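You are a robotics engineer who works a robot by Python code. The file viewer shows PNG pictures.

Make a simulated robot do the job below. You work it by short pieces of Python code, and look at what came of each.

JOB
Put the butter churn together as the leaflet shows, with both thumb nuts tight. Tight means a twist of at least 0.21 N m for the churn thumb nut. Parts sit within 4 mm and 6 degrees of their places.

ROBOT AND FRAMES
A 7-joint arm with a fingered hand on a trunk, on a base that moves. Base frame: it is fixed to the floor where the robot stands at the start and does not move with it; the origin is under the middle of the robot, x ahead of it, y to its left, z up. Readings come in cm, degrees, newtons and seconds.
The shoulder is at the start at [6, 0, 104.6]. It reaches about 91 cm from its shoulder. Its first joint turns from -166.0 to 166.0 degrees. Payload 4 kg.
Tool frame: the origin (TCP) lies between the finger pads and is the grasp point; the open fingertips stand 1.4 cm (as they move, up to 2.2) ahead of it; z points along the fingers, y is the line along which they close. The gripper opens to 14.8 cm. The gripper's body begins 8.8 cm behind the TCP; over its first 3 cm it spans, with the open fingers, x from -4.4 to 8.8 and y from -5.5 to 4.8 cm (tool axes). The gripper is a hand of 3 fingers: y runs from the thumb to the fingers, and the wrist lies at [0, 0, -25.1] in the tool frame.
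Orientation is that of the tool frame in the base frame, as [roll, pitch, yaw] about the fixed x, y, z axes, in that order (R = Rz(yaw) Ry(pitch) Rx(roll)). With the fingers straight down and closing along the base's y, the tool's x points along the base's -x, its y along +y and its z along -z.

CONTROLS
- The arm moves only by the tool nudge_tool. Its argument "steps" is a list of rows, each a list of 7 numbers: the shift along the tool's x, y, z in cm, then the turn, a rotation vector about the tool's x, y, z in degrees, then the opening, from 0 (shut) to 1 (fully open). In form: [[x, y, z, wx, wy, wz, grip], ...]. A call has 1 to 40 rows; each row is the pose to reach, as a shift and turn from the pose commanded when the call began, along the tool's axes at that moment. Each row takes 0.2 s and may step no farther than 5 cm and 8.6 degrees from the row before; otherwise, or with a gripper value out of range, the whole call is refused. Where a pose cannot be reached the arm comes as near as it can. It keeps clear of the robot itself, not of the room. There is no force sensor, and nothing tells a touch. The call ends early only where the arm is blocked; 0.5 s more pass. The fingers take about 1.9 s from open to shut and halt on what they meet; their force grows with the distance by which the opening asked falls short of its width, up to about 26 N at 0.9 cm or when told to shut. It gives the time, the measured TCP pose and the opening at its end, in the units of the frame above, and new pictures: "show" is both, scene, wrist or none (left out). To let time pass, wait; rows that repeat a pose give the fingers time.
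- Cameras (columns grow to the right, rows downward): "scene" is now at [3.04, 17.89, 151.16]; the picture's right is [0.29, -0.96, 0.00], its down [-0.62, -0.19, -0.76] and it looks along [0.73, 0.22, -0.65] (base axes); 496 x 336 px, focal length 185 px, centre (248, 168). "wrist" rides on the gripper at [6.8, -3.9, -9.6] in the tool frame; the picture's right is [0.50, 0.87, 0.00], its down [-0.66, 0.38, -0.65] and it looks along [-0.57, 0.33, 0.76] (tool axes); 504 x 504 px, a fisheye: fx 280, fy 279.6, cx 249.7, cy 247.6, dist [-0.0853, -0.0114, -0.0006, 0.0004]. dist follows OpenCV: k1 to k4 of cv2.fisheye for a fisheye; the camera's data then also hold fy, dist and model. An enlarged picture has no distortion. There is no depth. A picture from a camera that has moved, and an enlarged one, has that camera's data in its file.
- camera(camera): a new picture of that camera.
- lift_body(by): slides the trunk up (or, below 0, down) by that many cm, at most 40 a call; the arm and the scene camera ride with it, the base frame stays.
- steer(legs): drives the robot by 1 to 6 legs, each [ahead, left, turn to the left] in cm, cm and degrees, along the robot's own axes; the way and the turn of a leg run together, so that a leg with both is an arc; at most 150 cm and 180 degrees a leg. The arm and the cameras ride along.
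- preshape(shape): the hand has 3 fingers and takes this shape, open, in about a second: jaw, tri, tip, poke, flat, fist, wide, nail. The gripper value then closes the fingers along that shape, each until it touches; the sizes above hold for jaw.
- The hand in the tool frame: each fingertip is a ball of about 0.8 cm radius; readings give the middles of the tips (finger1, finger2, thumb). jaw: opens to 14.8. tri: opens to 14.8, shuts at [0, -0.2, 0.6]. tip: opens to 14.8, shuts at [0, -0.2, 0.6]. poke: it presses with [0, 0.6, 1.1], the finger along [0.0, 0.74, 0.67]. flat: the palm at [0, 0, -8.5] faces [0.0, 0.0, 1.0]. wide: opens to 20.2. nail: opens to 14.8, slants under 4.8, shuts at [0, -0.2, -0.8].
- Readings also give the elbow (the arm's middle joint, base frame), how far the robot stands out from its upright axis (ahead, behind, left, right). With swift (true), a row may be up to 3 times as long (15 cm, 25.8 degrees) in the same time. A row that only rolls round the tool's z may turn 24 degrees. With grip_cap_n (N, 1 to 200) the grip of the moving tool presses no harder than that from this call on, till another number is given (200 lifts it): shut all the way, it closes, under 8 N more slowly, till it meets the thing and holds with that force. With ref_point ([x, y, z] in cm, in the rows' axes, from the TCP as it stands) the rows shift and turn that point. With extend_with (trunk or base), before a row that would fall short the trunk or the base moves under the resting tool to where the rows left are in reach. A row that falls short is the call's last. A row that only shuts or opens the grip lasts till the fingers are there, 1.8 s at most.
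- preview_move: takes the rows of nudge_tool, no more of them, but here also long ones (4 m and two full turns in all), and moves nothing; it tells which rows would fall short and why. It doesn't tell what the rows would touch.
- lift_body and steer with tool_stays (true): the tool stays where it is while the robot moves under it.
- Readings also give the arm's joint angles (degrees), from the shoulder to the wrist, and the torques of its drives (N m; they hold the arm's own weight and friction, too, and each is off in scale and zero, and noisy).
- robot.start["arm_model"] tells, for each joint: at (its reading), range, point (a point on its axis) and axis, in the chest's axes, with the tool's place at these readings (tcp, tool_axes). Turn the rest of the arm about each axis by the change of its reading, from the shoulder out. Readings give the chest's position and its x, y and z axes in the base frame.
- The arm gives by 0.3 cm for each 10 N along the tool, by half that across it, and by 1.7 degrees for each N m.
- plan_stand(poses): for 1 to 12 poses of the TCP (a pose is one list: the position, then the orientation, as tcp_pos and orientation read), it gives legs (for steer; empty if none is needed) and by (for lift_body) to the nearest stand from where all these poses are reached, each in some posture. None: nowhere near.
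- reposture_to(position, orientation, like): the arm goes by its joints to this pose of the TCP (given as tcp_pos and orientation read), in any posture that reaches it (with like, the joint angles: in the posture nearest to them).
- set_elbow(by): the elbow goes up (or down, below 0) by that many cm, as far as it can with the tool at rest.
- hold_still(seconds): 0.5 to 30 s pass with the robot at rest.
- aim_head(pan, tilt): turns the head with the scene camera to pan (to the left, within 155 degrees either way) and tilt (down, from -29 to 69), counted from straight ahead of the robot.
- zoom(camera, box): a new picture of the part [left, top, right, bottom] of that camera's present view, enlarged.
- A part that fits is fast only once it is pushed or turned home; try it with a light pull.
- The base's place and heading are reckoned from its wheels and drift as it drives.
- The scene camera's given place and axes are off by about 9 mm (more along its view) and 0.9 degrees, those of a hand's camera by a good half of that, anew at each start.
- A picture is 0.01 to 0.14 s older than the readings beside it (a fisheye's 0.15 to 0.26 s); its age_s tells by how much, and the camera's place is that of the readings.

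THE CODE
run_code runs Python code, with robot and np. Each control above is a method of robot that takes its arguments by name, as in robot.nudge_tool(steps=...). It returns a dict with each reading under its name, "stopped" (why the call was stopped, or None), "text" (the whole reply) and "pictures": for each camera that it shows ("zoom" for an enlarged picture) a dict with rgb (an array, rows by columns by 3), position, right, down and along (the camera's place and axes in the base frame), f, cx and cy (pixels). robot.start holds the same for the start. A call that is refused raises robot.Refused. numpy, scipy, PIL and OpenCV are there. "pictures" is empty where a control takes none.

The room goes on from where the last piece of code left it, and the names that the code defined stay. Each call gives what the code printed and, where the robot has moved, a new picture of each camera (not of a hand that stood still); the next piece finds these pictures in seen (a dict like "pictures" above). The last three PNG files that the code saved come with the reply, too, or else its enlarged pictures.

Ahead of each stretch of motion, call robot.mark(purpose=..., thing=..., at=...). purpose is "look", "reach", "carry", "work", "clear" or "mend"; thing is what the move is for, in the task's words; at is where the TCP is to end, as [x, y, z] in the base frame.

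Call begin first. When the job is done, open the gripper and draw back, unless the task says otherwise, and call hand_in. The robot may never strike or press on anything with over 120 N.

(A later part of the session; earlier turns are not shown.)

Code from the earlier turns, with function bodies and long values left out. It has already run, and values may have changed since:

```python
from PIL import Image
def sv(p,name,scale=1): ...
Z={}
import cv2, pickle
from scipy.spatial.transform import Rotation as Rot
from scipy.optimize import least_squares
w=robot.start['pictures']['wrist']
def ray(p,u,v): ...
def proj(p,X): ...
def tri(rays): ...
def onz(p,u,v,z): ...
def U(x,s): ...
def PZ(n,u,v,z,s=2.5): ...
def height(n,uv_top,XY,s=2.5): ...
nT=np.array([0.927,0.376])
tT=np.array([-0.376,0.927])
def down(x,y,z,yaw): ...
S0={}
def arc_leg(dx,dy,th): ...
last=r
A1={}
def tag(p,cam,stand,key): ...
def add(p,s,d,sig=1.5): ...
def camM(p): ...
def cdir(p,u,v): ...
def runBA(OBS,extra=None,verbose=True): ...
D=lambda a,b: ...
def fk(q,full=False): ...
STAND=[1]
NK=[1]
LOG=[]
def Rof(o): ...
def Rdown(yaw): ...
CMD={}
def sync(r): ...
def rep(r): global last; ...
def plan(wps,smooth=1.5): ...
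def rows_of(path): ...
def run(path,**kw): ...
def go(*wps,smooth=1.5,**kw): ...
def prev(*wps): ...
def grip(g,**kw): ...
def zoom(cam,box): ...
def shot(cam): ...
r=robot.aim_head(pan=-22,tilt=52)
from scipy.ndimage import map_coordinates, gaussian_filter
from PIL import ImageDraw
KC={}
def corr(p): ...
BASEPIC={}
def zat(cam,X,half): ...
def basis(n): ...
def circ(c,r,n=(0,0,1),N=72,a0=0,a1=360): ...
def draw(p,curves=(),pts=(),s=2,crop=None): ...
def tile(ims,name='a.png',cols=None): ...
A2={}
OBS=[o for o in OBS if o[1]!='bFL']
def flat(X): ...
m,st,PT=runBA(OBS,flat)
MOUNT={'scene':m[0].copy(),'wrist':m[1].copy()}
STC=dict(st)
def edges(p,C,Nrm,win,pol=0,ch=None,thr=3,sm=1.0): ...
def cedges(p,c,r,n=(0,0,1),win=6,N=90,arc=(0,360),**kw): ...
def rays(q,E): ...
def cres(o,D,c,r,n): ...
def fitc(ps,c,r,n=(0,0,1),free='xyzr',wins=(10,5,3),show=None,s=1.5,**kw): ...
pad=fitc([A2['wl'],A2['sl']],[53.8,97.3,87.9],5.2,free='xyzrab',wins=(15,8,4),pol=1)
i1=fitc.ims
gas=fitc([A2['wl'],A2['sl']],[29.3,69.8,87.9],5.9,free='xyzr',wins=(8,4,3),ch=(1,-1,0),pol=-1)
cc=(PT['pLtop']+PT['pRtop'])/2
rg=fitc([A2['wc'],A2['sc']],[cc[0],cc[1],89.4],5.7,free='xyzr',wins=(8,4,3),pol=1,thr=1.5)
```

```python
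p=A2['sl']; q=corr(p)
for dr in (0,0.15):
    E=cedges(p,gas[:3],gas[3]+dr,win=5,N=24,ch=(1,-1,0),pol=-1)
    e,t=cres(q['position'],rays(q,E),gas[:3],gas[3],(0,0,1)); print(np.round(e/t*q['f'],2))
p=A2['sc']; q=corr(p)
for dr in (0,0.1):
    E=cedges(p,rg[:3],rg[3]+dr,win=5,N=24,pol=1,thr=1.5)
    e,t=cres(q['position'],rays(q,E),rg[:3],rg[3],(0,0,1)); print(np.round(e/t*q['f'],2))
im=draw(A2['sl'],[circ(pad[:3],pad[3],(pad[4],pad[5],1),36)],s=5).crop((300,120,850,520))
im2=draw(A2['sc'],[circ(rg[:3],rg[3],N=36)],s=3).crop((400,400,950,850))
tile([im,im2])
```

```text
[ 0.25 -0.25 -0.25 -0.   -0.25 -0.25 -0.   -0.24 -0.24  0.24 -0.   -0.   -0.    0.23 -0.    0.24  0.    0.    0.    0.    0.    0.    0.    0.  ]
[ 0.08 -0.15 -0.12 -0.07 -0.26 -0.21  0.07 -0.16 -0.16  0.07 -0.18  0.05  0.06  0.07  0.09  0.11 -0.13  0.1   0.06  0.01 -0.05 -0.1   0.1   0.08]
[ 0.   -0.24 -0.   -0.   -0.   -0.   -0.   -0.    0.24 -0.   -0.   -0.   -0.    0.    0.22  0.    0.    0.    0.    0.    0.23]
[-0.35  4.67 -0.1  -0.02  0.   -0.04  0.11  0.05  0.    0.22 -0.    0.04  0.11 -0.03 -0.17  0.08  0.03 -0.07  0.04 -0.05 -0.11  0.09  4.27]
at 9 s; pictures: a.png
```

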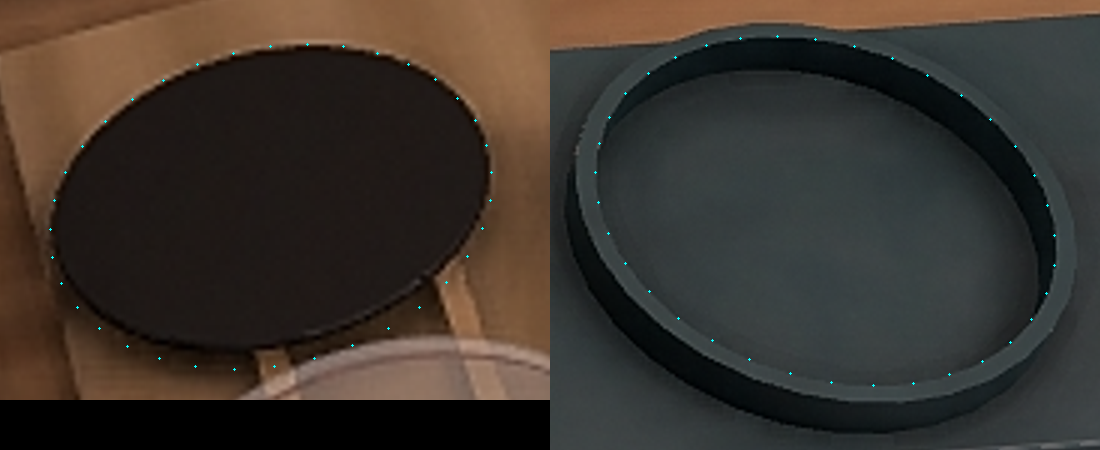

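```python
def logp(p):
    q=dict(p); q['rgb']=np.clip(60*np.log(p['rgb'].astype(float)+3)-80,0,255).astype(np.uint8); return q
A2['wp']=zat('wrist',[54,97.5,88],9); A2['sp']=zat('scene',[54,97.5,88],9)
pad=fitc([logp(A2['wp']),logp(A2['sp'])],[54.2,97.6,88.2],5.7,free='xyzrab',wins=(12,8,4),pol=1,s=1.2); i1=fitc.ims
A2['wj']=zat('wrist',[33.6,89.1,94],10); A2['sj']=zat('scene',[33.6,89.1,94],9)
i2=[draw(A2[k],[circ([33.6,89.1,87],5.9),circ([33.6,89.1,99],5.9)],s=1.2) for k in('wj','sj')]
tile(i1+i2,'a.png',2)
```

```text
c [54.339, 97.716, 87.9] r 5.908 tilt [3.42 1.2 ] n 167 med px 0.5
at 9 s; pictures: a.png
```

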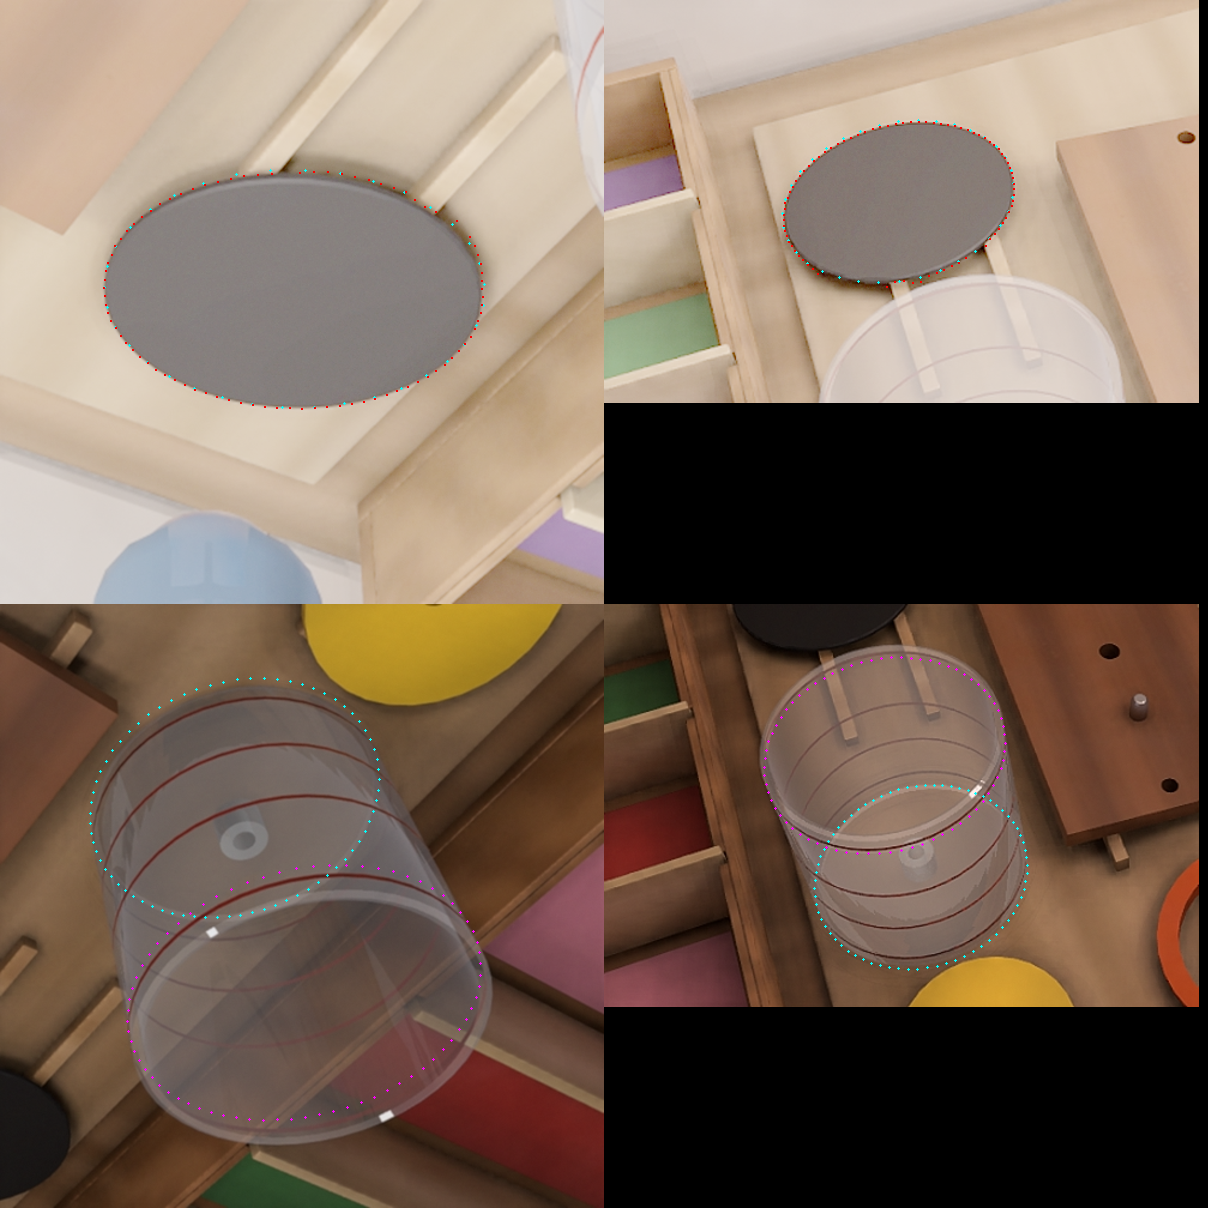

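```python
def toolpic(p):
    """picture with its pose in the tool frame (nominal mount + correction)"""
    q=dict(p); M=WM@Rot.from_rotvec(np.radians(MOUNT['wrist'][3:])).as_matrix()
    q.update(position=WP+WM@MOUNT['wrist'][:3],right=M[:,0],down=M[:,1],along=M[:,2],cam='tool',stand=-1,key='none'); return q
MOUNT['tool']=np.zeros(6)
for p,r in [(w,robot.start),(A1['w'],{'tcp_pos':[25.49,53.84,120.94],'orientation':[179.9,0,-158.9]}),(A2['wl'],last)]:
    R=Rof(r['orientation']); print(np.round(R.inv().apply(p['position']-np.array(r['tcp_pos'])),3),np.round(R.inv().as_matrix()@camM(p),4).T.tolist())
WP=np.array([6.8,-3.92,-9.52]); WM=Rof(robot.start['orientation']).inv().as_matrix()@camM(w)
F={}
F['th']=zoom('wrist',[25,115,125,215]); F['f1']=zoom('wrist',[375,115,475,215]); F['f2']=zoom('wrist',[210,300,290,380])
def sphere_sil(q,c,r,N=40):
    d=np.array(c)-q['position']; L=np.linalg.norm(d); n=d/L
    return circ(np.array(c)-n*r*r/L,r*np.sqrt(1-r*r/L/L),n,N)
tips=np.array([[7.12,4.11,.6],[-7.12,4.11,.6],[0,-8.22,.6]])
ims=[]
for k,t in zip(['f1','f2','th'],tips):
    q=toolpic(F[k]); ims.append(draw(q,[sphere_sil(q,t,.8),[t]],s=1))
tile(ims)
q=toolpic(BASEPIC['w'+str(NK[0])])
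for uv in [(49.5,221),(70,159.5)]:
    o,d=ray(q,*uv); print('thumb joint',o+d*(1.1-o[0])/d[0])
# side box wall
X,e=tri([ray(corr(A2['sl']),U(57,2),U(22,2)),ray(corr(A2['wl']),U(478,2.2),U(1043,2.2))]); print('box corner',X,e,X[:2]@nT,X[:2]@tT)
print(pad[:2]@nT,pad[:2]@tT)
```

```text
[ 6.72 -3.95 -9.45] [[0.4999, 0.8661, 0.0012], [-0.6557, 0.3793, -0.6528], [-0.5659, 0.3256, 0.7575]]
[ 6.78 -3.88 -9.48] [[0.5001, 0.866, 0.0027], [-0.6546, 0.3801, -0.6535], [-0.567, 0.325, 0.7569]]
[ 6.77 -3.99 -9.59] [[0.4984, 0.8669, 0.0006], [-0.6562, 0.3777, -0.6533], [-0.5666, 0.3252, 0.7571]]
thumb joint [ 1.1  -7.24 -4.78]
thumb joint [ 1.1  -8.49 -1.62]
box corner [ 61.61 110.54  87.44] [2.150149428590538, 2.1501494285905314] 98.67236456058532 79.30145267536022
87.1135586073166 70.15117578484958
at 9 s; pictures: a.png
```

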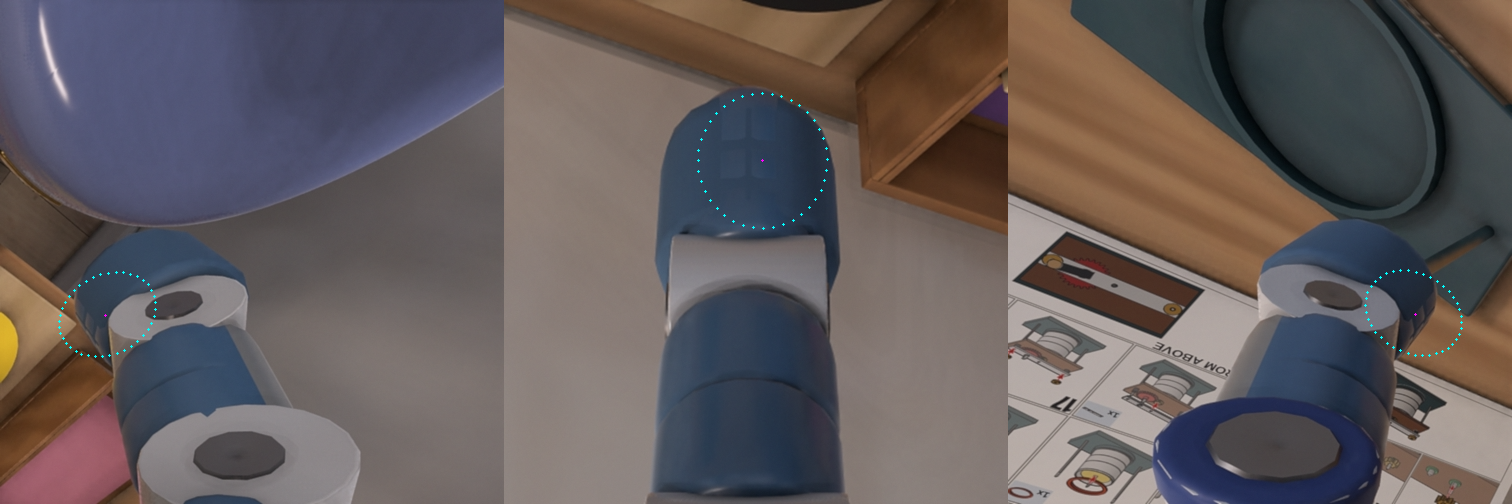

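```python
def gw(width): return width/14.8
wps=[dict(p=[50,92,110],R=Rdown(-135),g=0.92),dict(p=[54.3,97.7,98],R=Rdown(-130),g=0.89,v=3)]
prev(*wps,dict(p=[54.3,97.7,88.4]))
robot.mark(purpose='reach',thing='black pad',at=[54.3,97.7,98])
r=go(*wps); print(r['elbow'],r['trunk travel left (down, up)'],r['fingertips'])
A3={}
A3['wp']=zat('wrist',[54.3,97.7,88],11); sv(A3['wp'],'a.png',2)
A3['wl']=zoom('wrist',[40,40,330,330]); sv(A3['wl'],'b.png',2.5)
```

```text
every row is in reach
fingertips at the last pose, as now bent (base frame): [[46.6, 94.9, 87.8], [55.8, 105.8, 87.8], [60.6, 92.4, 87.8]]
t 12.9 tcp [54.3, 97.68, 98.24] [-179.9, 0.0, -130.0] err [ 0.   -0.02  0.24] [-0.06 -0.08 -0.  ] w 13.06 q [-24.7, 64.4, -39.0, 45.0, 35.0, 78.9, -120.0] tq [-0.03, -19.95, -2.96, -4.65, -0.01, -0.04, -0.02] 
[24.4, 84.75, 126.51] [-58.1, 0.9] [[6.39, 3.76, 0.63], [-6.39, 3.72, 0.6], [0.03, -7.42, 0.53]]
at 13 s; pictures: scene, wrist, a.png, b.png
```

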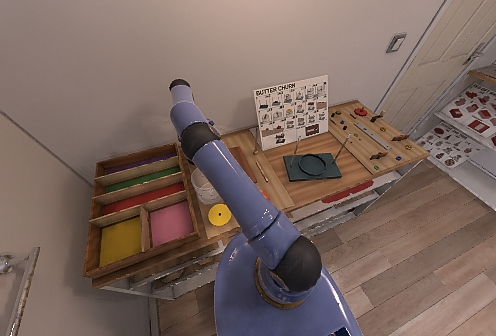

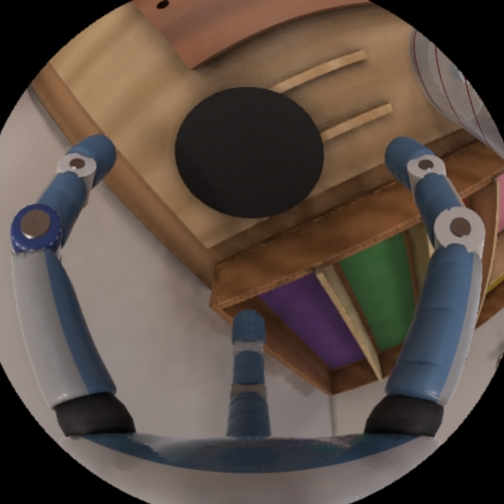

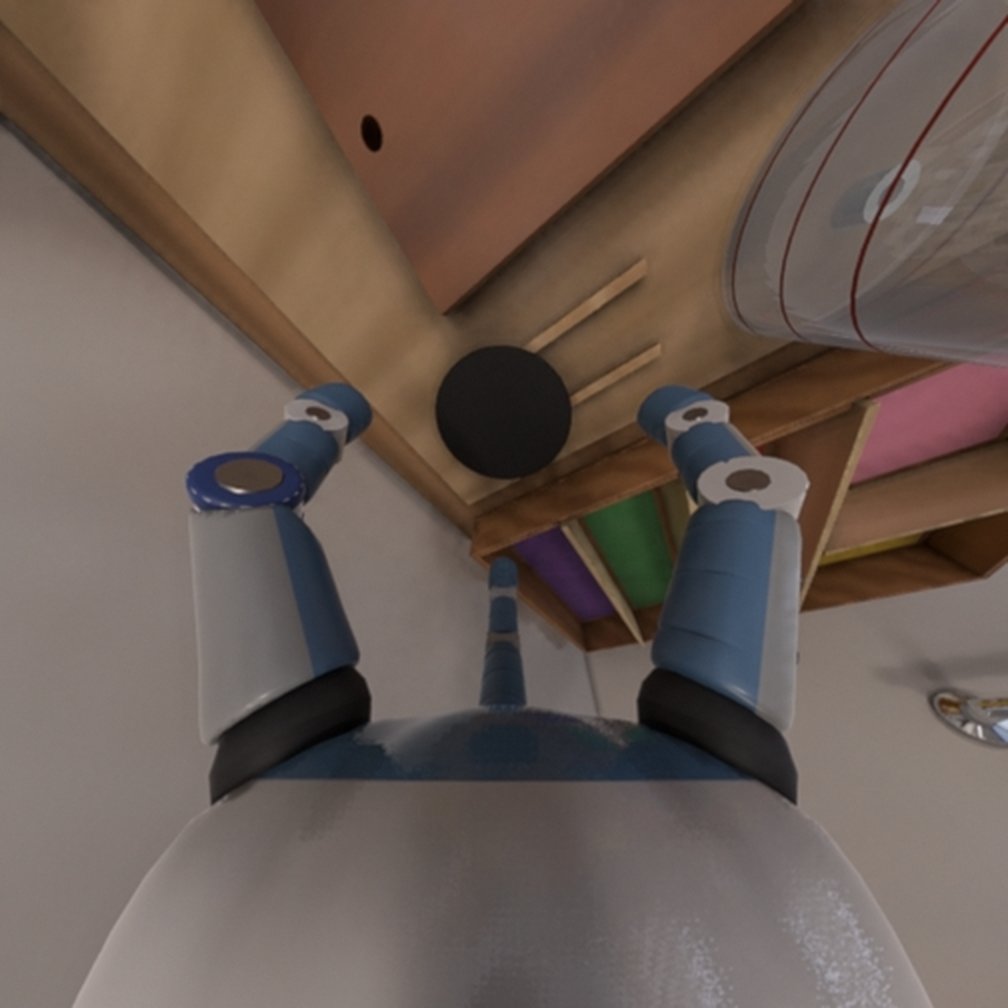

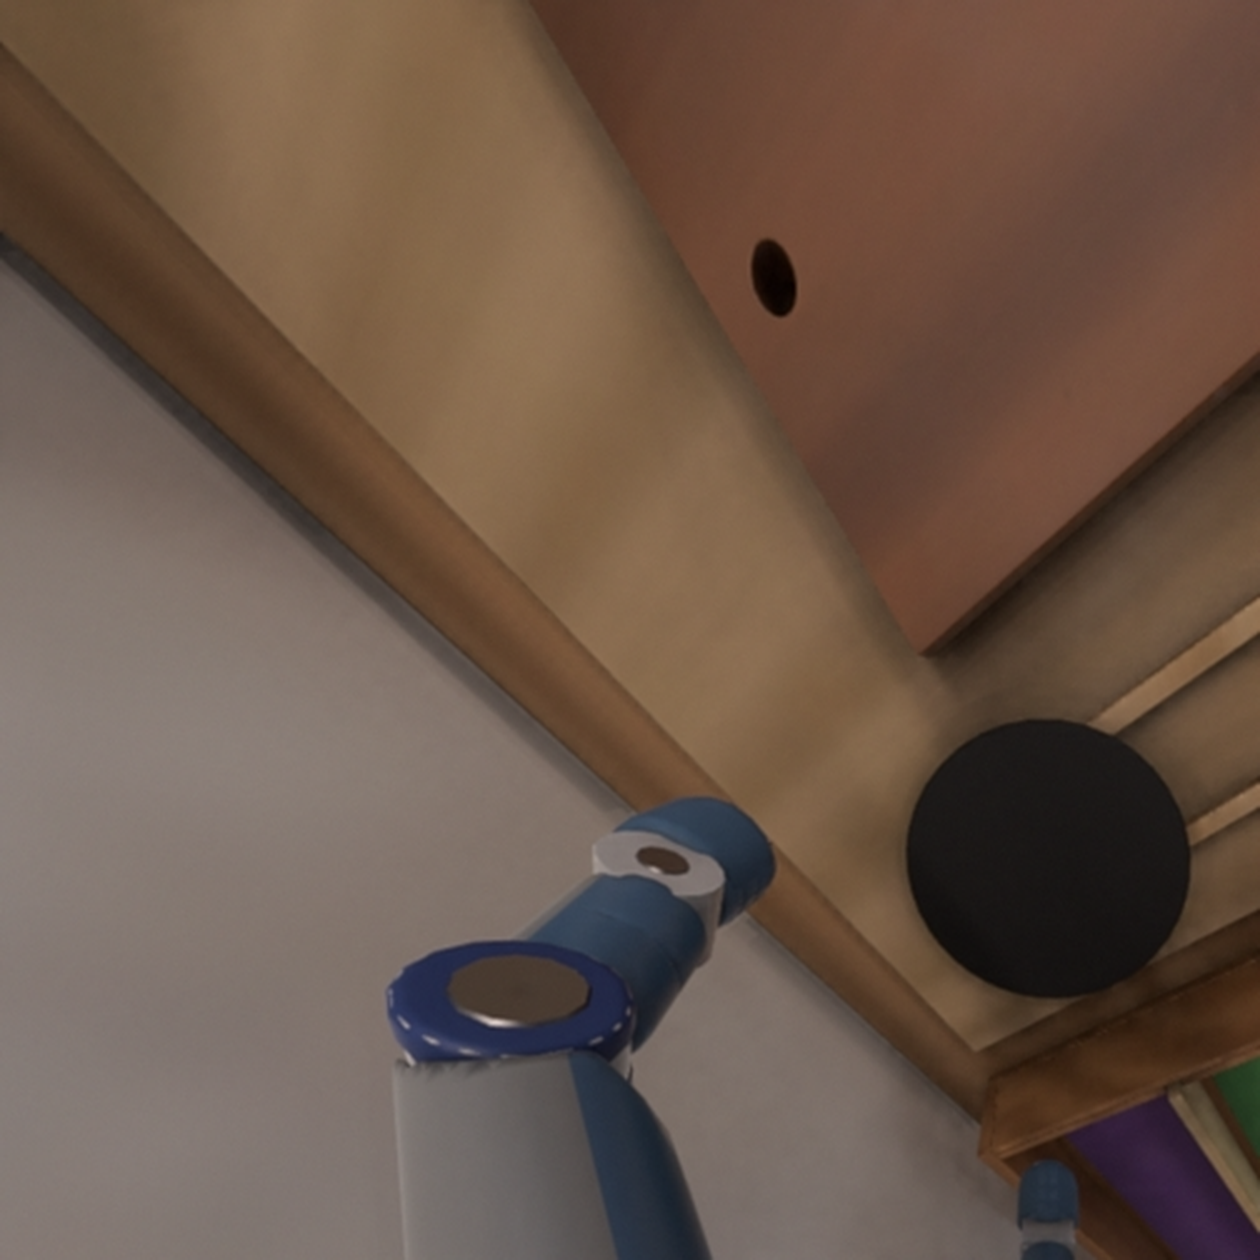

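```python
def ortho(p,c,half,z=None,px=600,az=22.1):
    q=corr(p); a=np.radians(az); up=np.array([np.cos(a),np.sin(a),0]); rt=np.array([np.sin(a),-np.cos(a),0])
    c=np.array([c[0],c[1],c[2] if z is None else z],float); g=(np.arange(px)+.5)/px*2*half-half
    X=c+g[None,:,None]*rt-g[:,None,None]*up; uv=proj(q,X.reshape(-1,3)).reshape(px,px,2).astype(np.float32)
    img=cv2.remap(p['rgb'],uv[...,0],uv[...,1],cv2.INTER_CUBIC)
    return Image.fromarray(img)
def look(p,X,half,px=600,upv=(0,0,1)):
    """virtual pinhole view centred on X, world-up upright"""
    q=corr(p); d=np.array(X,float)-q['position']; L=np.linalg.norm(d); al=d/L; rt=np.cross(al,upv); rt/=np.linalg.norm(rt); dn=np.cross(al,rt); f=px/2/(half/L)
    g=(np.arange(px)-(px-1)/2)/f; Dd=al+g[None,:,None]*rt+g[:,None,None]*dn
    uv=proj(q,q['position']+Dd.reshape(-1,3)).reshape(px,px,2).astype(np.float32)
    out=dict(p); out.pop('model',None)
    # keep the uncorrected pose convention so that later calibrations apply
    Mq=np.stack([q['right'],q['down'],q['along']],1); Mv=np.stack([rt,dn,al],1)
    out.update(rgb=cv2.remap(p['rgb'],uv[...,0],uv[...,1],cv2.INTER_CUBIC),f=f,cx=(px-1)/2,cy=(px-1)/2,virt=Mq.T@Mv)
    return out
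_corr0=corr
def corr(p):
    q=_corr0(p)
    if 'virt' in p:
        M=np.stack([q['right'],q['down'],q['along']],1)@p['virt']; q.update(right=M[:,0],down=M[:,1],along=M[:,2])
    return q
_cdir0=cdir
def cdir(p,u,v):
    c=_cdir0(p,u,v); return p['virt']@c if 'virt' in p else c
def zat(cam,X,half,px=None):
    key=cam[0]+str(NK[0])
    if key not in BASEPIC: BASEPIC[key]=shot(cam)
    b=corr(BASEPIC[key]); uv=proj(b,sphere_sil(b,X,half*(1.15 if px else 1))); H,W=b['rgb'].shape[:2]
    lo=np.clip(uv.min(0),0,[W-4,H-4]); hi=np.clip(uv.max(0),4,[W,H]); mid=(lo+hi)/2; hh=np.maximum((hi-lo)/2,8); lo=np.clip(mid-hh,0,[W,H]);hi=np.clip(mid+hh,0,[W,H])
    p=zoom(cam,[*lo,*hi])
    return look(p,X,half,px) if px else p
A3['wp']=zat('wrist',[54.3,97.7,88],7,600); A3['w']=BASEPIC['w'+str(NK[0])]
pad=fitc([logp(A3['wp']),logp(A2['wp']),logp(A2['sp'])],pad[:3],pad[3],(pad[4],pad[5],1),free='xyzrab',wins=(10,6,3),pol=1,s=1); i1=fitc.ims
pad1=fitc([logp(A3['wp'])],pad[:3],pad[3],(pad[4],pad[5],1),free='xyr',wins=(6,3),pol=1,s=1)
def tipsW(p,R,r): return np.array([np.array(p)+R.apply([r*np.cos(a),r*np.sin(a),.6]) for a in np.radians([30,150,270])])
def odraw(im,c,half,pts,rad,az=22.1,col='cyan'):
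    a=np.radians(az); up=np.array([np.cos(a),np.sin(a)]); rt=np.array([np.sin(a),-np.cos(a)]); d=ImageDraw.Draw(im); k=im.width/2/half
    for X in pts:
        e=np.array(X[:2])-np.array(c[:2]); u=im.width/2+k*e@rt; v=im.width/2-k*e@up; d.ellipse([u-rad*k,v-rad*k,u+rad*k,v+rad*k],outline=col)
    return im
o1=odraw(ortho(A3['w'],pad,12,86.9,700),pad,12,tipsW(pad[:3],Rdown(-130),7.4),.95)
tile([i1[0],o1])
q=corr(A3['w'])
for uv in [(216,263),(330,218)]: print('wall foot t',onz(q,*uv,86.5)[:2]@tT)
X,e=tri([ray(corr(A2['sl']),U(57,2),U(22,2)),ray(q,211,303)]); print('box corner',X,e,X[:2]@nT,X[:2]@tT)
qq=toolpic(A3['w'])
for uv in [(36,222),(76,163)]:
    o,d=ray(qq,*uv); print('thumb joint',o+d*(1.0-o[0])/d[0])
```

```text
c [54.373, 97.738, 87.869] r 5.904 tilt [3.44 1.04] n 173 med px 0.48
c [54.549, 98.028, 87.869] r 5.901 tilt [3.44 1.04] n 88 med px 0.66
wall foot t 79.07946622071888
wall foot t 80.08722834379326
box corner [ 60.13 109.59  91.96] [0.11510440613994276, 0.11510440613991399] 96.94772587885306 78.98422260154001
thumb joint [ 1.   -7.69 -4.98]
thumb joint [ 1.   -8.19 -1.53]
at 13 s; pictures: a.png
```

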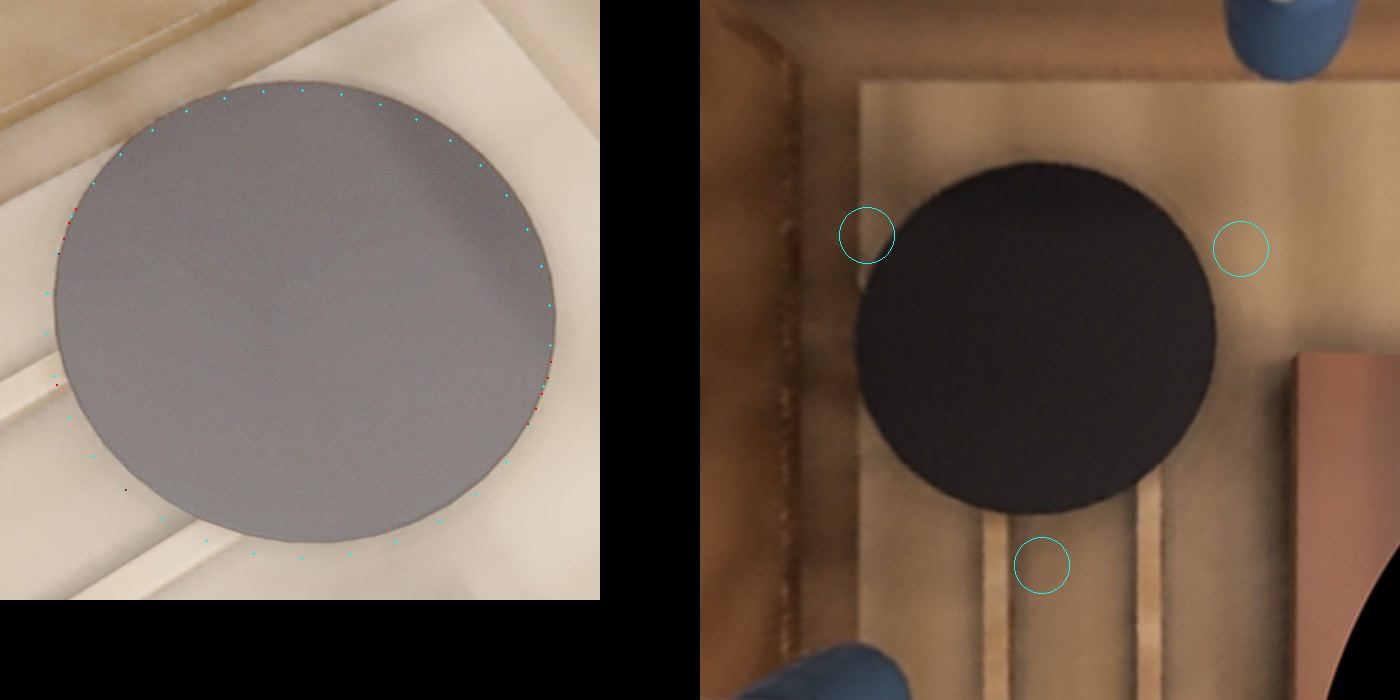

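```python
def obsc(p,name,c,r,n=(0,0,1),sig=0.5,pp=None,**kw):
    x=fitc([pp or p],c,r,n,free=kw.pop('free','xyr'),**kw); uv=proj(corr(p),x[:3])[0]
    OBS[:]=[o for o in OBS if not(o[1]==name and o[0]['key']==p['key'])]
    OBS.append((p,name,uv[0],uv[1],sig)); return x
npad=(pad[4],pad[5],1)
obsc(A3['wp'],'pad',pad1[:3],5.9,npad,pp=logp(A3['wp']),pol=1,wins=(8,4),sig=1)
obsc(A2['wp'],'pad',pad[:3],5.9,npad,pp=logp(A2['wp']),pol=1,wins=(6,4),sig=1.5)
obsc(A2['sp'],'pad',pad[:3],5.9,npad,pp=logp(A2['sp']),pol=1,wins=(6,4),sig=1)
for k in('wl','sl'): obsc(A2[k],'gas',gas[:3],gas[3],ch=(1,-1,0),pol=-1,wins=(5,3),sig=.2)
for k in('wl','sl'): obsc(A1[k],'gas',gas[:3],gas[3],ch=(1,-1,0),pol=-1,wins=(5,3),sig=.2)
for k in('wc','sc'): obsc(A2[k],'ring',rg[:3],rg[3],pol=1,thr=1.5,wins=(4,3),sig=.2)
obsc(S0['c'],'ring',rg[:3],rg[3],pol=1,thr=1.5,wins=(6,3),sig=.2)
V={k:zat('wrist',PT[k],1.5,350) for k in ['lid2','lidD','ltBL','boss']}
tile([draw(V[k],[[PT[k]]],s=1) for k in V])
```

```text
c [54.549, 98.029, 87.869] r 5.901 tilt [3.44 1.04] n 90 med px 0.64
c [54.395, 97.751, 87.869] r 5.9 tilt [3.44 1.04] n 84 med px 0.32
c [54.298, 97.703, 87.869] r 5.886 tilt [3.44 1.04] n 79 med px 0.33
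c [29.287, 69.726, 88.175] r 6.109 tilt [0. 0.] n 90 med px 0.01
c [29.272, 69.709, 88.175] r 6.105 tilt [0. 0.] n 90 med px 0.01
c [29.305, 69.725, 88.175] r 6.116 tilt [0. 0.] n 90 med px 0.04
c [29.198, 69.734, 88.175] r 6.109 tilt [0. 0.] n 90 med px 0.02
c [48.935, 41.721, 89.543] r 6.078 tilt [0. 0.] n 90 med px 0.02
c [48.923, 41.7, 89.543] r 6.073 tilt [0. 0.] n 90 med px 0.03
c [48.893, 41.884, 89.543] r 6.074 tilt [0. 0.] n 90 med px 0.02
at 13 s; pictures: a.png
```

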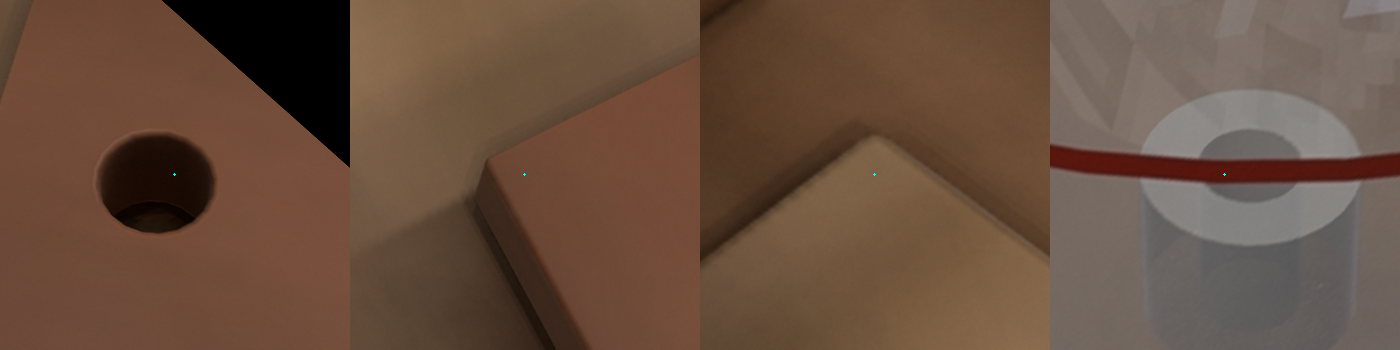

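```python
add(V['lid2'],1,{'lid2':(155.5,182)},3); add(V['lidD'],1,{'lidD':(136,158)},4); add(V['ltBL'],1,{'ltBL':(174,133)},4); add(V['boss'],1,{'boss':(200,166)},3)
def BA(verbose=True):
    global PT,m,st
    m,st,PT=runBA(OBS,flat,verbose); MOUNT.update(scene=m[0].copy(),wrist=m[1].copy()); STC.update(st)
BA()
print({k:PT[k] for k in ['pad','gas','ring','ltFL','ltBL','yel','lidc','boss','shtop','pLtop','pRtop','bFR']})
ims=[]
for k,t in zip(['f1','f2','th'],tips):
    q=toolpic(F[k]); ims.append(draw(q,[sphere_sil(q,t,.8),[t]],s=.8))
tile(ims)
```

```text
mount [[-0.42  0.83 -0.07  0.03  0.13 -0.39]
 [ 0.04  0.11 -0.17  0.02  0.09 -0.15]] 
sd [0.22 0.31 0.33 0.14 0.16 0.15 0.25 0.27 0.37 0.1  0.15 0.18]
stands [[-0.32 -0.07 -0.24]
 [-0.05  0.05 -0.14]
 [ 0.    0.    0.  ]]
rms 0.5813084636202911 [('ltFR', 's2', np.float64(1.6)), ('lidB', 's0', np.float64(1.5)), ('lidC', 'w2', np.float64(1.4)), ('ltBL', 's2', np.float64(1.4))]
{'pad': array([54.39, 98.06, 87.85]), 'gas': array([29.26, 69.92, 88.13]), 'ring': array([48.84, 42.01, 89.73]), 'ltFL': array([14.03, 88.25, 86.98]), 'ltBL': array([ 60.21, 107.26,  86.97]), 'yel': array([23.15, 84.51, 88.34]), 'lidc': array([48.01, 79.4 , 89.08]), 'boss': array([33.53, 89.28, 89.33]), 'shtop': array([ 57.32,  69.28, 104.36]), 'pLtop': array([ 47.85,  52.45, 108.11]), 'pRtop': array([ 49.9 ,  31.52, 108.12]), 'bFR': array([42.79, 28.94, 88.17])}
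at 13 s; pictures: a.png
```

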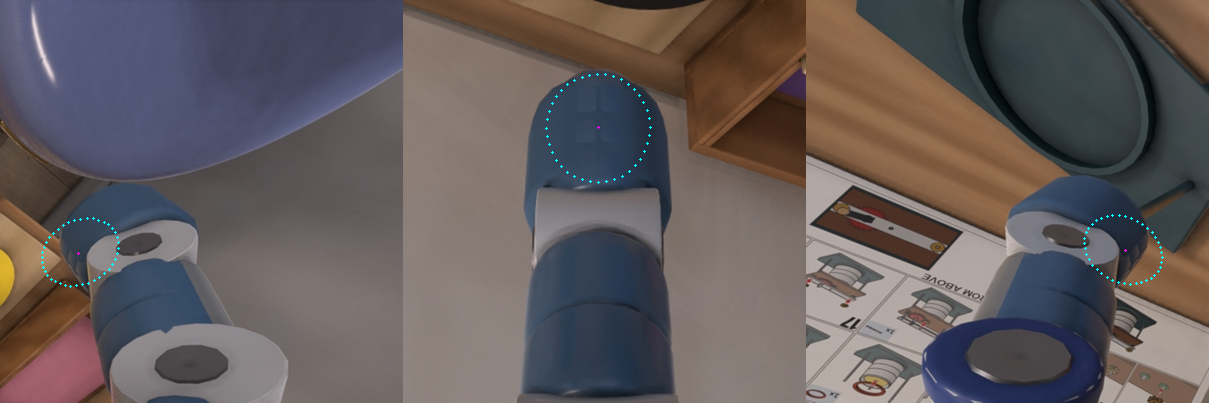

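```python
def fitdisc(ps,x0,free,wins=(8,4,3),s=1,**kw):
    """x=[cx,cy,ztop,r,a,b,h]; silhouette of a short cylinder"""
    x=np.array(x0,float); idx=['xyzrabh'.index(k) for k in free]
    def geo(x):
        n=np.array([x[4],x[5],1]);n/=np.linalg.norm(n); return x[:3],x[:3]-n*x[6],n
    for win in wins:
        ct,cb,n=geo(x); Es=[];qs=[corr(p) for p in ps]
        for p,q in zip(ps,qs):
            d=q['position']-ct; az=np.degrees(np.arctan2(d[1],d[0]))
            Es.append(np.r_[cedges(p,ct,x[3],n,win,45,(az+92,az+268),**kw),cedges(p,cb,x[3],n,win,45,(az-88,az+88),**kw)])
        Ds=[rays(q,E) for q,E in zip(qs,Es)]
        def f(y):
            z=x.copy();z[idx]=y;ct,cb,n=geo(z);out=[]
            for q,D in zip(qs,Ds):
                e1,t=cres(q['position'],D,ct,z[3],n);e2,_=cres(q['position'],D,cb,z[3],n); out.append(np.minimum(e1,e2)/t*q['f'])
            return np.concatenate(out)
        sol=least_squares(f,x[idx],loss='cauchy',f_scale=max(.5,win/4)); x[idx]=sol.x
    e=f(sol.x); print('top',np.round(x[:3],3).tolist(),'r',round(x[3],3),'tilt',np.degrees(x[4:6]),'h',round(x[6],2),'n',len(e),'med',round(float(np.median(np.abs(e))),2))
    ct,cb,n=geo(x); fitdisc.ims=[draw(p,[circ(ct,x[3],n,36),circ(cb,x[3],n,36)],E,s) for p,E in zip(ps,Es)]
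    return x
x0=[*PT['pad'][:2],88.05,5.88,.06,.02,.3]
x=fitdisc([logp(A3['wp'])],x0,'xyrab',pol=1)
x=fitdisc([logp(A3['wp']),logp(A2['wp']),logp(A2['sp']),logp(S0['l1'])],x,'xyzrabh',pol=1)
tile(fitdisc.ims[1:]); pad=x
```

```text
top [54.427, 98.049, 88.05] r 5.863 tilt [4.78 1.79] h 0.3 n 83 med 0.23
top [54.422, 98.1, 87.897] r 5.903 tilt [4.38 1.71] h 0.2 n 324 med 0.41
at 13 s; pictures: a.png
```

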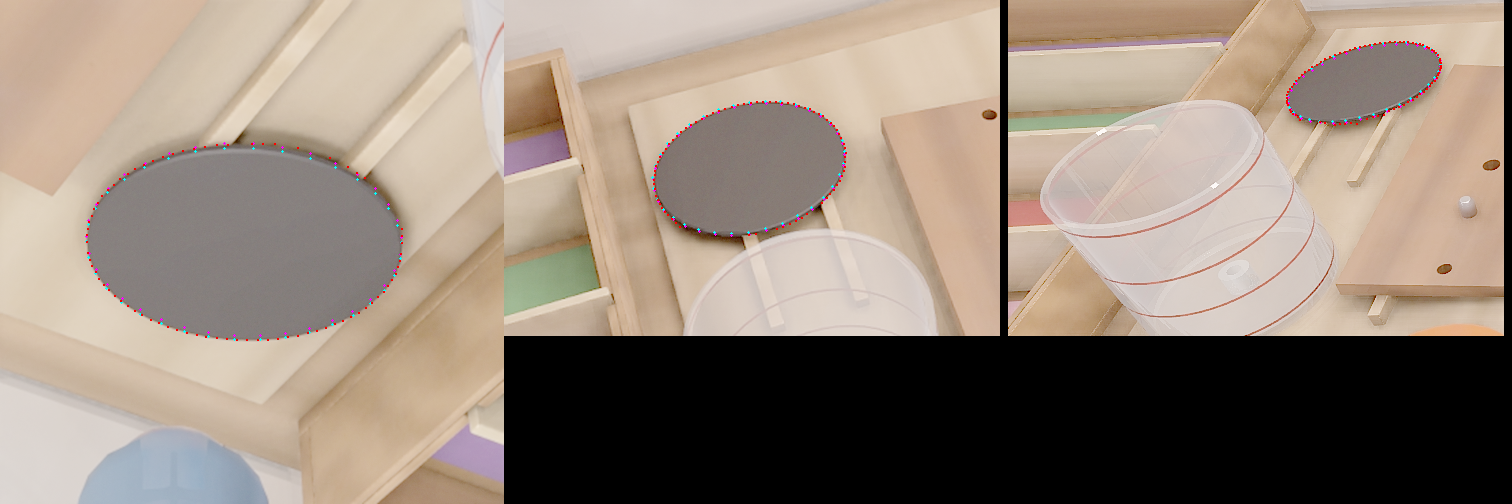

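```python
def Rtilt(yaw,tilt,az):
    """hand down with yaw, its up-axis leaning by tilt degrees toward azimuth az"""
    a=np.radians(az); return Rot.from_rotvec(np.radians(tilt)*np.array([-np.sin(a),np.cos(a),0]))*Rdown(yaw)
q=corr(A3['w'])
for uv in [(290,85),(350,58),(335,131),(380,112)]: print('stick t',onz(q,*uv,87.8)[:2]@tT-pad[:2]@tT)
Rp=Rtilt(-127,1.5,21)
wps=[dict(p=[54.43,98.06,93],R=Rp,g=0.86,v=2.5),dict(p=[54.43,98.06,88.8],v=1.4)]
prev(*wps)
robot.mark(purpose='reach',thing='black pad',at=[54.43,98.06,88.5])
r=go(*wps); print(r['fingertips'],r['elbow'])
A4={'w':shot('wrist')}
V={k:zat('wrist',X,2,450) for k,X in zip(['f1','f2','th'],tipsW(r['tcp_pos'],Rof(r['orientation']),7.2))}
tile(list(V.values()))
```

```text
stick t -3.609520778695952
stick t -3.811507713776649
stick t 1.2850213323101798
stick t 1.314009216807321
every row is in reach
fingertips at the last pose, as now bent (base frame): [[47.7, 95.2, 88.4], [55.4, 105.4, 88.2], [60.4, 93.6, 88.2]]
t 14.7 tcp [54.69, 98.15, 88.96] [179.1, -1.1, -127.0] err [0.26 0.09 0.16] [ 0.2  -0.02 -0.01] w 12.77 q [-22.2, 73.4, -34.6, 41.8, 35.1, 73.2, -122.3] tq [0.5, -20.49, -2.65, -5.07, -0.05, 0.1, 0.03] 
[[6.17, 3.64, 0.57], [-6.23, 3.61, 0.6], [-0.05, -7.16, 0.6]] [26.2, 85.07, 120.95]
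at 15 s; pictures: scene, wrist, a.png
```

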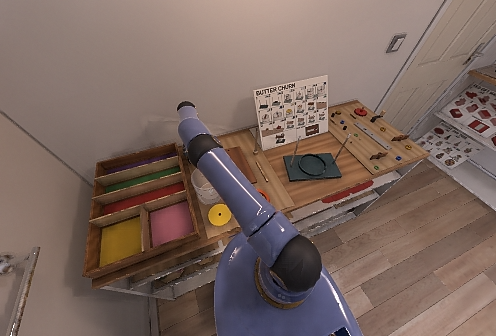

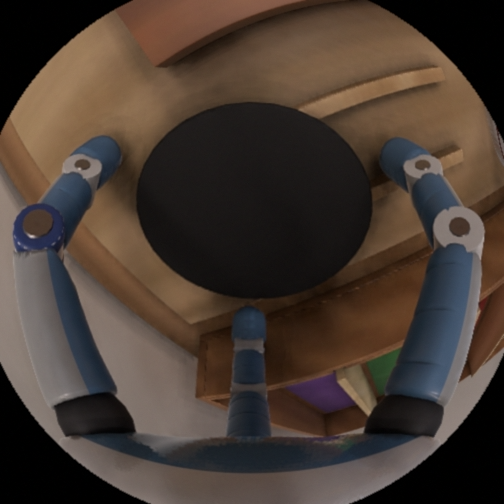

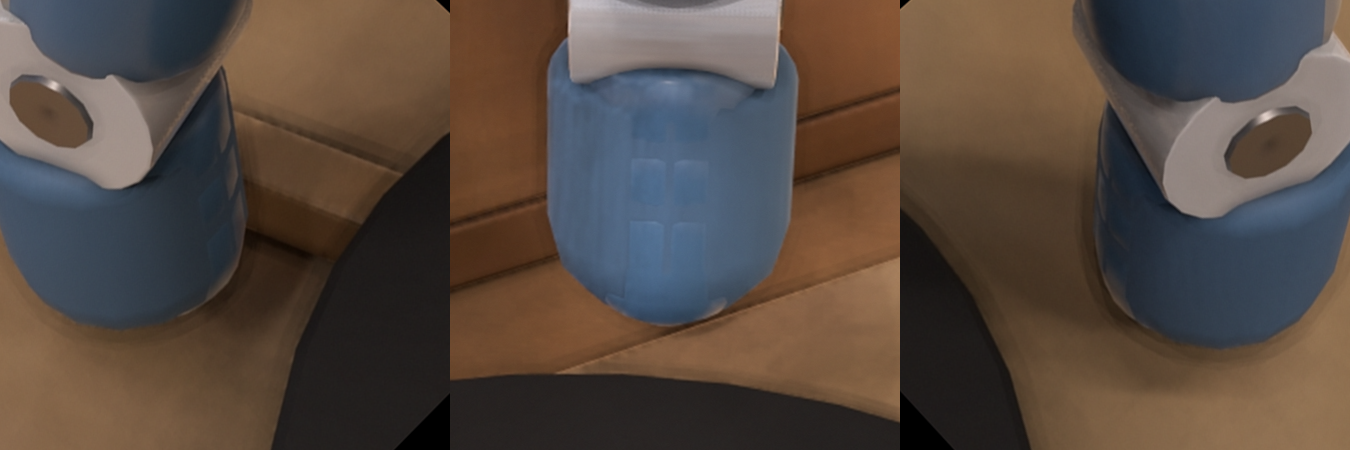

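```python
A4['p']=zat('wrist',pad[:3],7,700)
x=fitdisc([logp(A4['p'])],[*pad[:3],5.89,pad[4],pad[5],.35],'xyzab',pol=1,wins=(16,10,6,3))
R=Rof(last['orientation']); print('pad in tool',R.inv().apply(x[:3]-np.array(last['tcp_pos'])))
print('cam in tool',R.inv().apply(A4['p']['position']-np.array(last['tcp_pos'])),R.inv().apply(A3['wp']['position']-np.array(LOG[-2]['tcp_pos'])))
im=fitdisc.ims[0]
q=toolpic(A4['w']); x2=None
V={k:zat('wrist',PT[k],1.5,350) for k in ['lidD','ltBL']}
tile([im]+[draw(V[k],[[PT[k]]],s=1) for k in V])
for L in LOG:
    p,Rm=fk(L['joint angles']); Rc=np.array(L['chest axes']).T
    print(Rc@p+np.array(LOG[0]['chest position'])-L['cp'],np.array(L['tcp_pos'])-L['cp'],L['chest position'])
```

```text
top [54.442, 98.022, 87.921] r 5.89 tilt [4.51 1.73] h 0.35 n 71 med 0.32
pad in tool [0.23 0.1  1.05]
cam in tool [ 6.92 -3.99 -9.61] [ 7.18 -3.31 -9.53]
[-0.01 -0.09 -0.05] [0. 0. 0.] [-4.46, 61.08, 114.49]
[-0.09 -0.1   0.19] [ 0.   -0.02  0.24] [-4.43, 61.1, 114.48]
[ 0.08 -0.08  0.11] [0.26 0.09 0.16] [-4.45, 61.1, 114.48]
at 15 s; pictures: none, as the robot has not moved
```

```python
NF=[0]
def tile(ims,name=None,cols=None):
    ims=[Image.fromarray(i['rgb']) if isinstance(i,dict) else i for i in ims]; cols=cols or len(ims)
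    w_=max(i.width for i in ims);h=max(i.height for i in ims); rows=(len(ims)+cols-1)//cols
    o=Image.new('RGB',(w_*cols,h*rows))
    for k,i in enumerate(ims): o.paste(i,((k%cols)*w_,(k//cols)*h))
    NF[0]+=1; o.save('v%03d.png'%NF[0])
def force(r,r0):
    """tool force estimate from the change in joint torques (N, base axes; force on the hand)"""
    p,Rm,pts,axs=fk(r['joint angles'],True); Jv=np.cross(axs,p-pts)/100
    dt=np.array(r['joint torques'])-np.array(r0['joint torques']); sg=np.array([.25,.25,.15,.15,.05,.05,.03])
    Fh=-np.linalg.lstsq(Jv/sg[:,None],dt/sg,rcond=None)[0]
    return np.array(r['chest axes']).T@Fh
r0=last
d=CMD['R'].apply([0.11,0.17,0]); 
r=go(dict(d=[d[0],d[1],-0.4],v=.4),smooth=1); print('F',force(r,r0))
r1=r
r=grip(0.7,grip_cap_n=8); print('F',force(r,r1))
A5={'w':shot('wrist')}
V={k:zat('wrist',X,2,400) for k,X in zip(['f1','f2','th'],tipsW(r['tcp_pos'],Rof(r['orientation']),6.7))}
tile(list(V.values()))
```

```text
t 15.5 tcp [54.38, 98.04, 88.54] [179.1, -1.1, -127.0] err [ 0.15 -0.03  0.14] [ 0.2  -0.02 -0.01] w 12.77 q [-23.5, 74.0, -37.7, 42.8, 38.5, 73.1, -123.5] tq [-0.09, -21.02, -2.96, -4.48, -0.08, -0.02, 0.01] 
F [-0.34  0.08  0.1 ]
t 16.5 tcp [54.36, 98.07, 88.63] [179.1, -1.1, -127.0] err [ 0.13 -0.    0.23] [ 0.2  -0.02 -0.01] w 11.36 q [-23.5, 73.9, -37.7, 42.9, 38.4, 73.0, -123.5] tq [0.26, -20.02, -2.98, -4.14, -0.12, -0.08, -0.02] 
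tips [[5.58, 3.05, 0.7], [-5.41, 3.14, 0.68], [0.0, -6.27, 0.71]]
F [-0.32  0.17  1.5 ]
at 17 s; pictures: scene, wrist, v001.png
```

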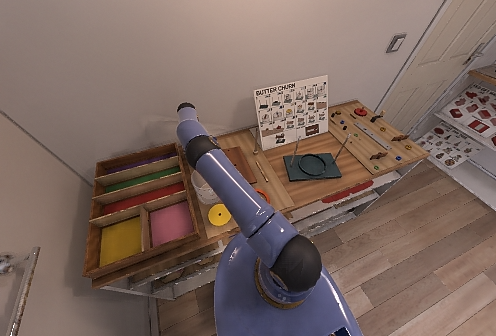

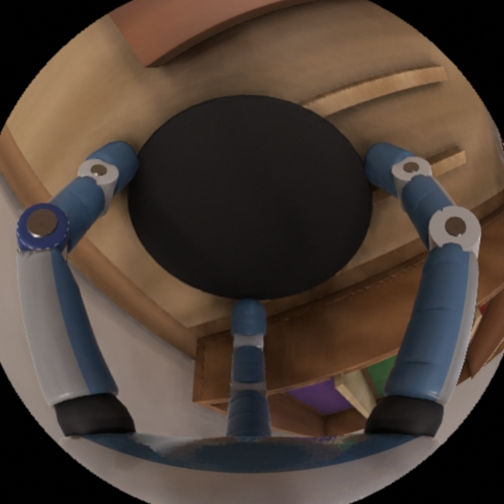

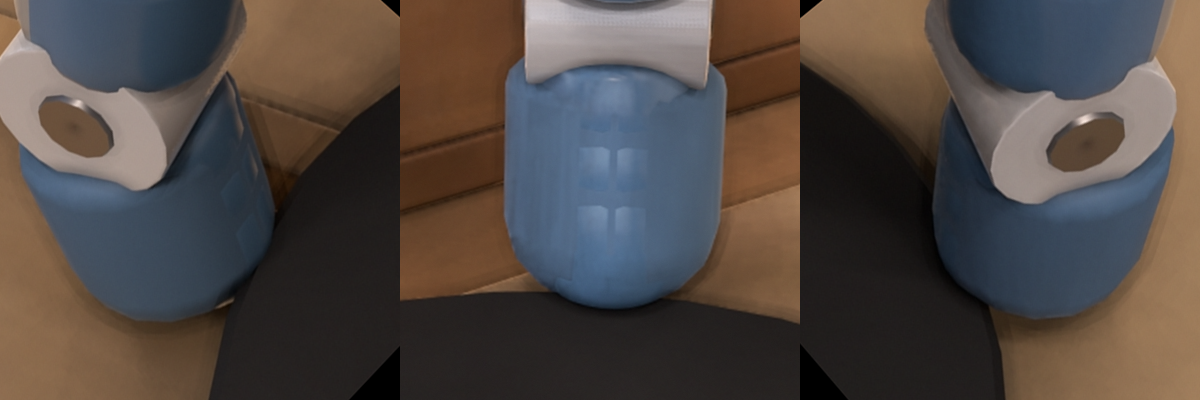

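```python
robot.mark(purpose='mend',thing='black pad',at=[54.4,98.05,88.0])
r0=LOG[-2]
r=go(dict(g=0.86,T=2),dict(d=[0,0,-0.45],v=.3),smooth=1); print('F',force(r,r0))
for i in range(3):
    if force(r,r0)[2]>1.5: break
    r=go(dict(d=[0,0,-0.17],v=.3),smooth=.5); print('F',force(r,r0))
print(r['fingertips'])
A6={'w':shot('wrist')}
V={k:zat('wrist',X,2,400) for k,X in zip(['f1','f2','th'],tipsW(r['tcp_pos'],Rof(r['orientation']),7.0))}
tile(list(V.values()))
```

```text
t 19.0 tcp [54.34, 98.15, 88.29] [179.2, -1.1, -127.0] err [0.11 0.08 0.34] [ 0.14 -0.1  -0.01] w 12.56 q [-23.7, 74.0, -37.6, 43.4, 38.4, 72.4, -123.6] tq [0.3, -19.13, -2.47, -4.56, 0.11, -0.03, -0.04] 
F [ 0.03 -0.65  2.35]
[[6.06, 3.53, 0.55], [-6.2, 3.56, 0.61], [0.0, -7.07, 0.53]]
at 19 s; pictures: scene, wrist, v002.png
```

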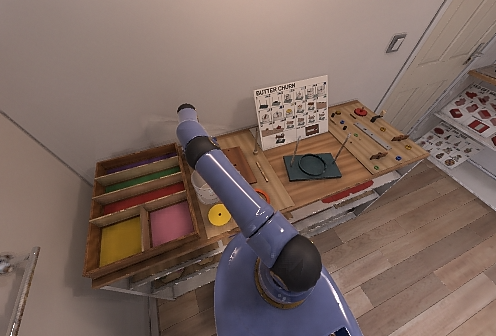

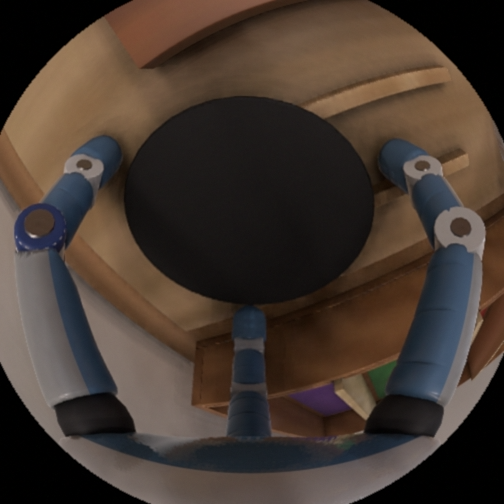

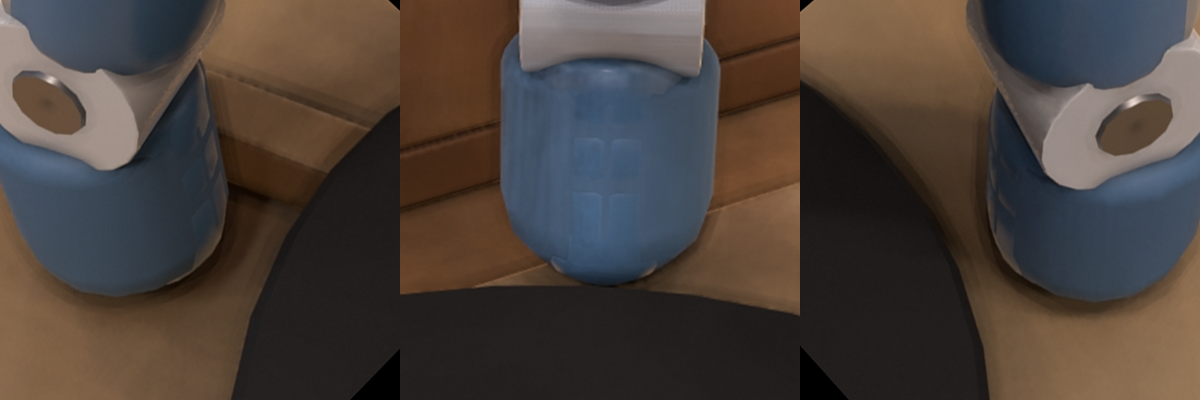

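```python
robot.mark(purpose='reach',thing='black pad',at=[54.4,98.05,88.3])
r=go(dict(d=[0,0,0.1],g=0.68,T=3),dict(T=2),smooth=1,grip_cap_n=8); print('F',force(r,r0),r['fingertips'])
robot.mark(purpose='carry',thing='black pad',at=[53.5,97,92])
r=go(dict(d=[0,0,1.2],v=.6),dict(d=[-0.5,-0.8,2.5],v=1.5),smooth=1); print('F',force(r,r0),r['fingertips'])
A7={'w':shot('wrist')}
V={k:zat('wrist',X,2,400) for k,X in zip(['f1','f2','th'],tipsW(r['tcp_pos'],Rof(r['orientation']),6.6))}
tile(list(V.values()))
```

```text
t 20.9 tcp [54.38, 98.1, 88.29] [179.2, -0.6, -127.0] err [0.15 0.03 0.24] [ 0.54 -0.4  -0.01] w 11.61 q [-23.6, 73.8, -37.4, 43.6, 38.6, 72.0, -123.8] tq [0.19, -16.92, -2.5, -2.86, -0.33, 0.28, 0.01] 
F [0.84 1.26 5.43] [[5.3, 3.04, 0.81], [-5.58, 3.32, 0.73], [0.06, -6.5, 0.67]]
t 22.4 tcp [53.69, 97.17, 91.89] [179.3, -1.1, -127.0] err [-0.04 -0.1   0.14] [ 0.08 -0.18 -0.01] w 9.94 q [-24.8, 68.6, -37.7, 48.4, 36.8, 73.5, -124.9] tq [0.36, -19.94, -3.15, -4.93, -0.1, 0.07, 0.03] 
F [0.06 0.2  0.33] [[5.01, 2.97, 0.63], [-4.94, 2.89, 0.67], [0.06, -5.74, 0.61]]
at 22 s; pictures: scene, wrist, v003.png
```

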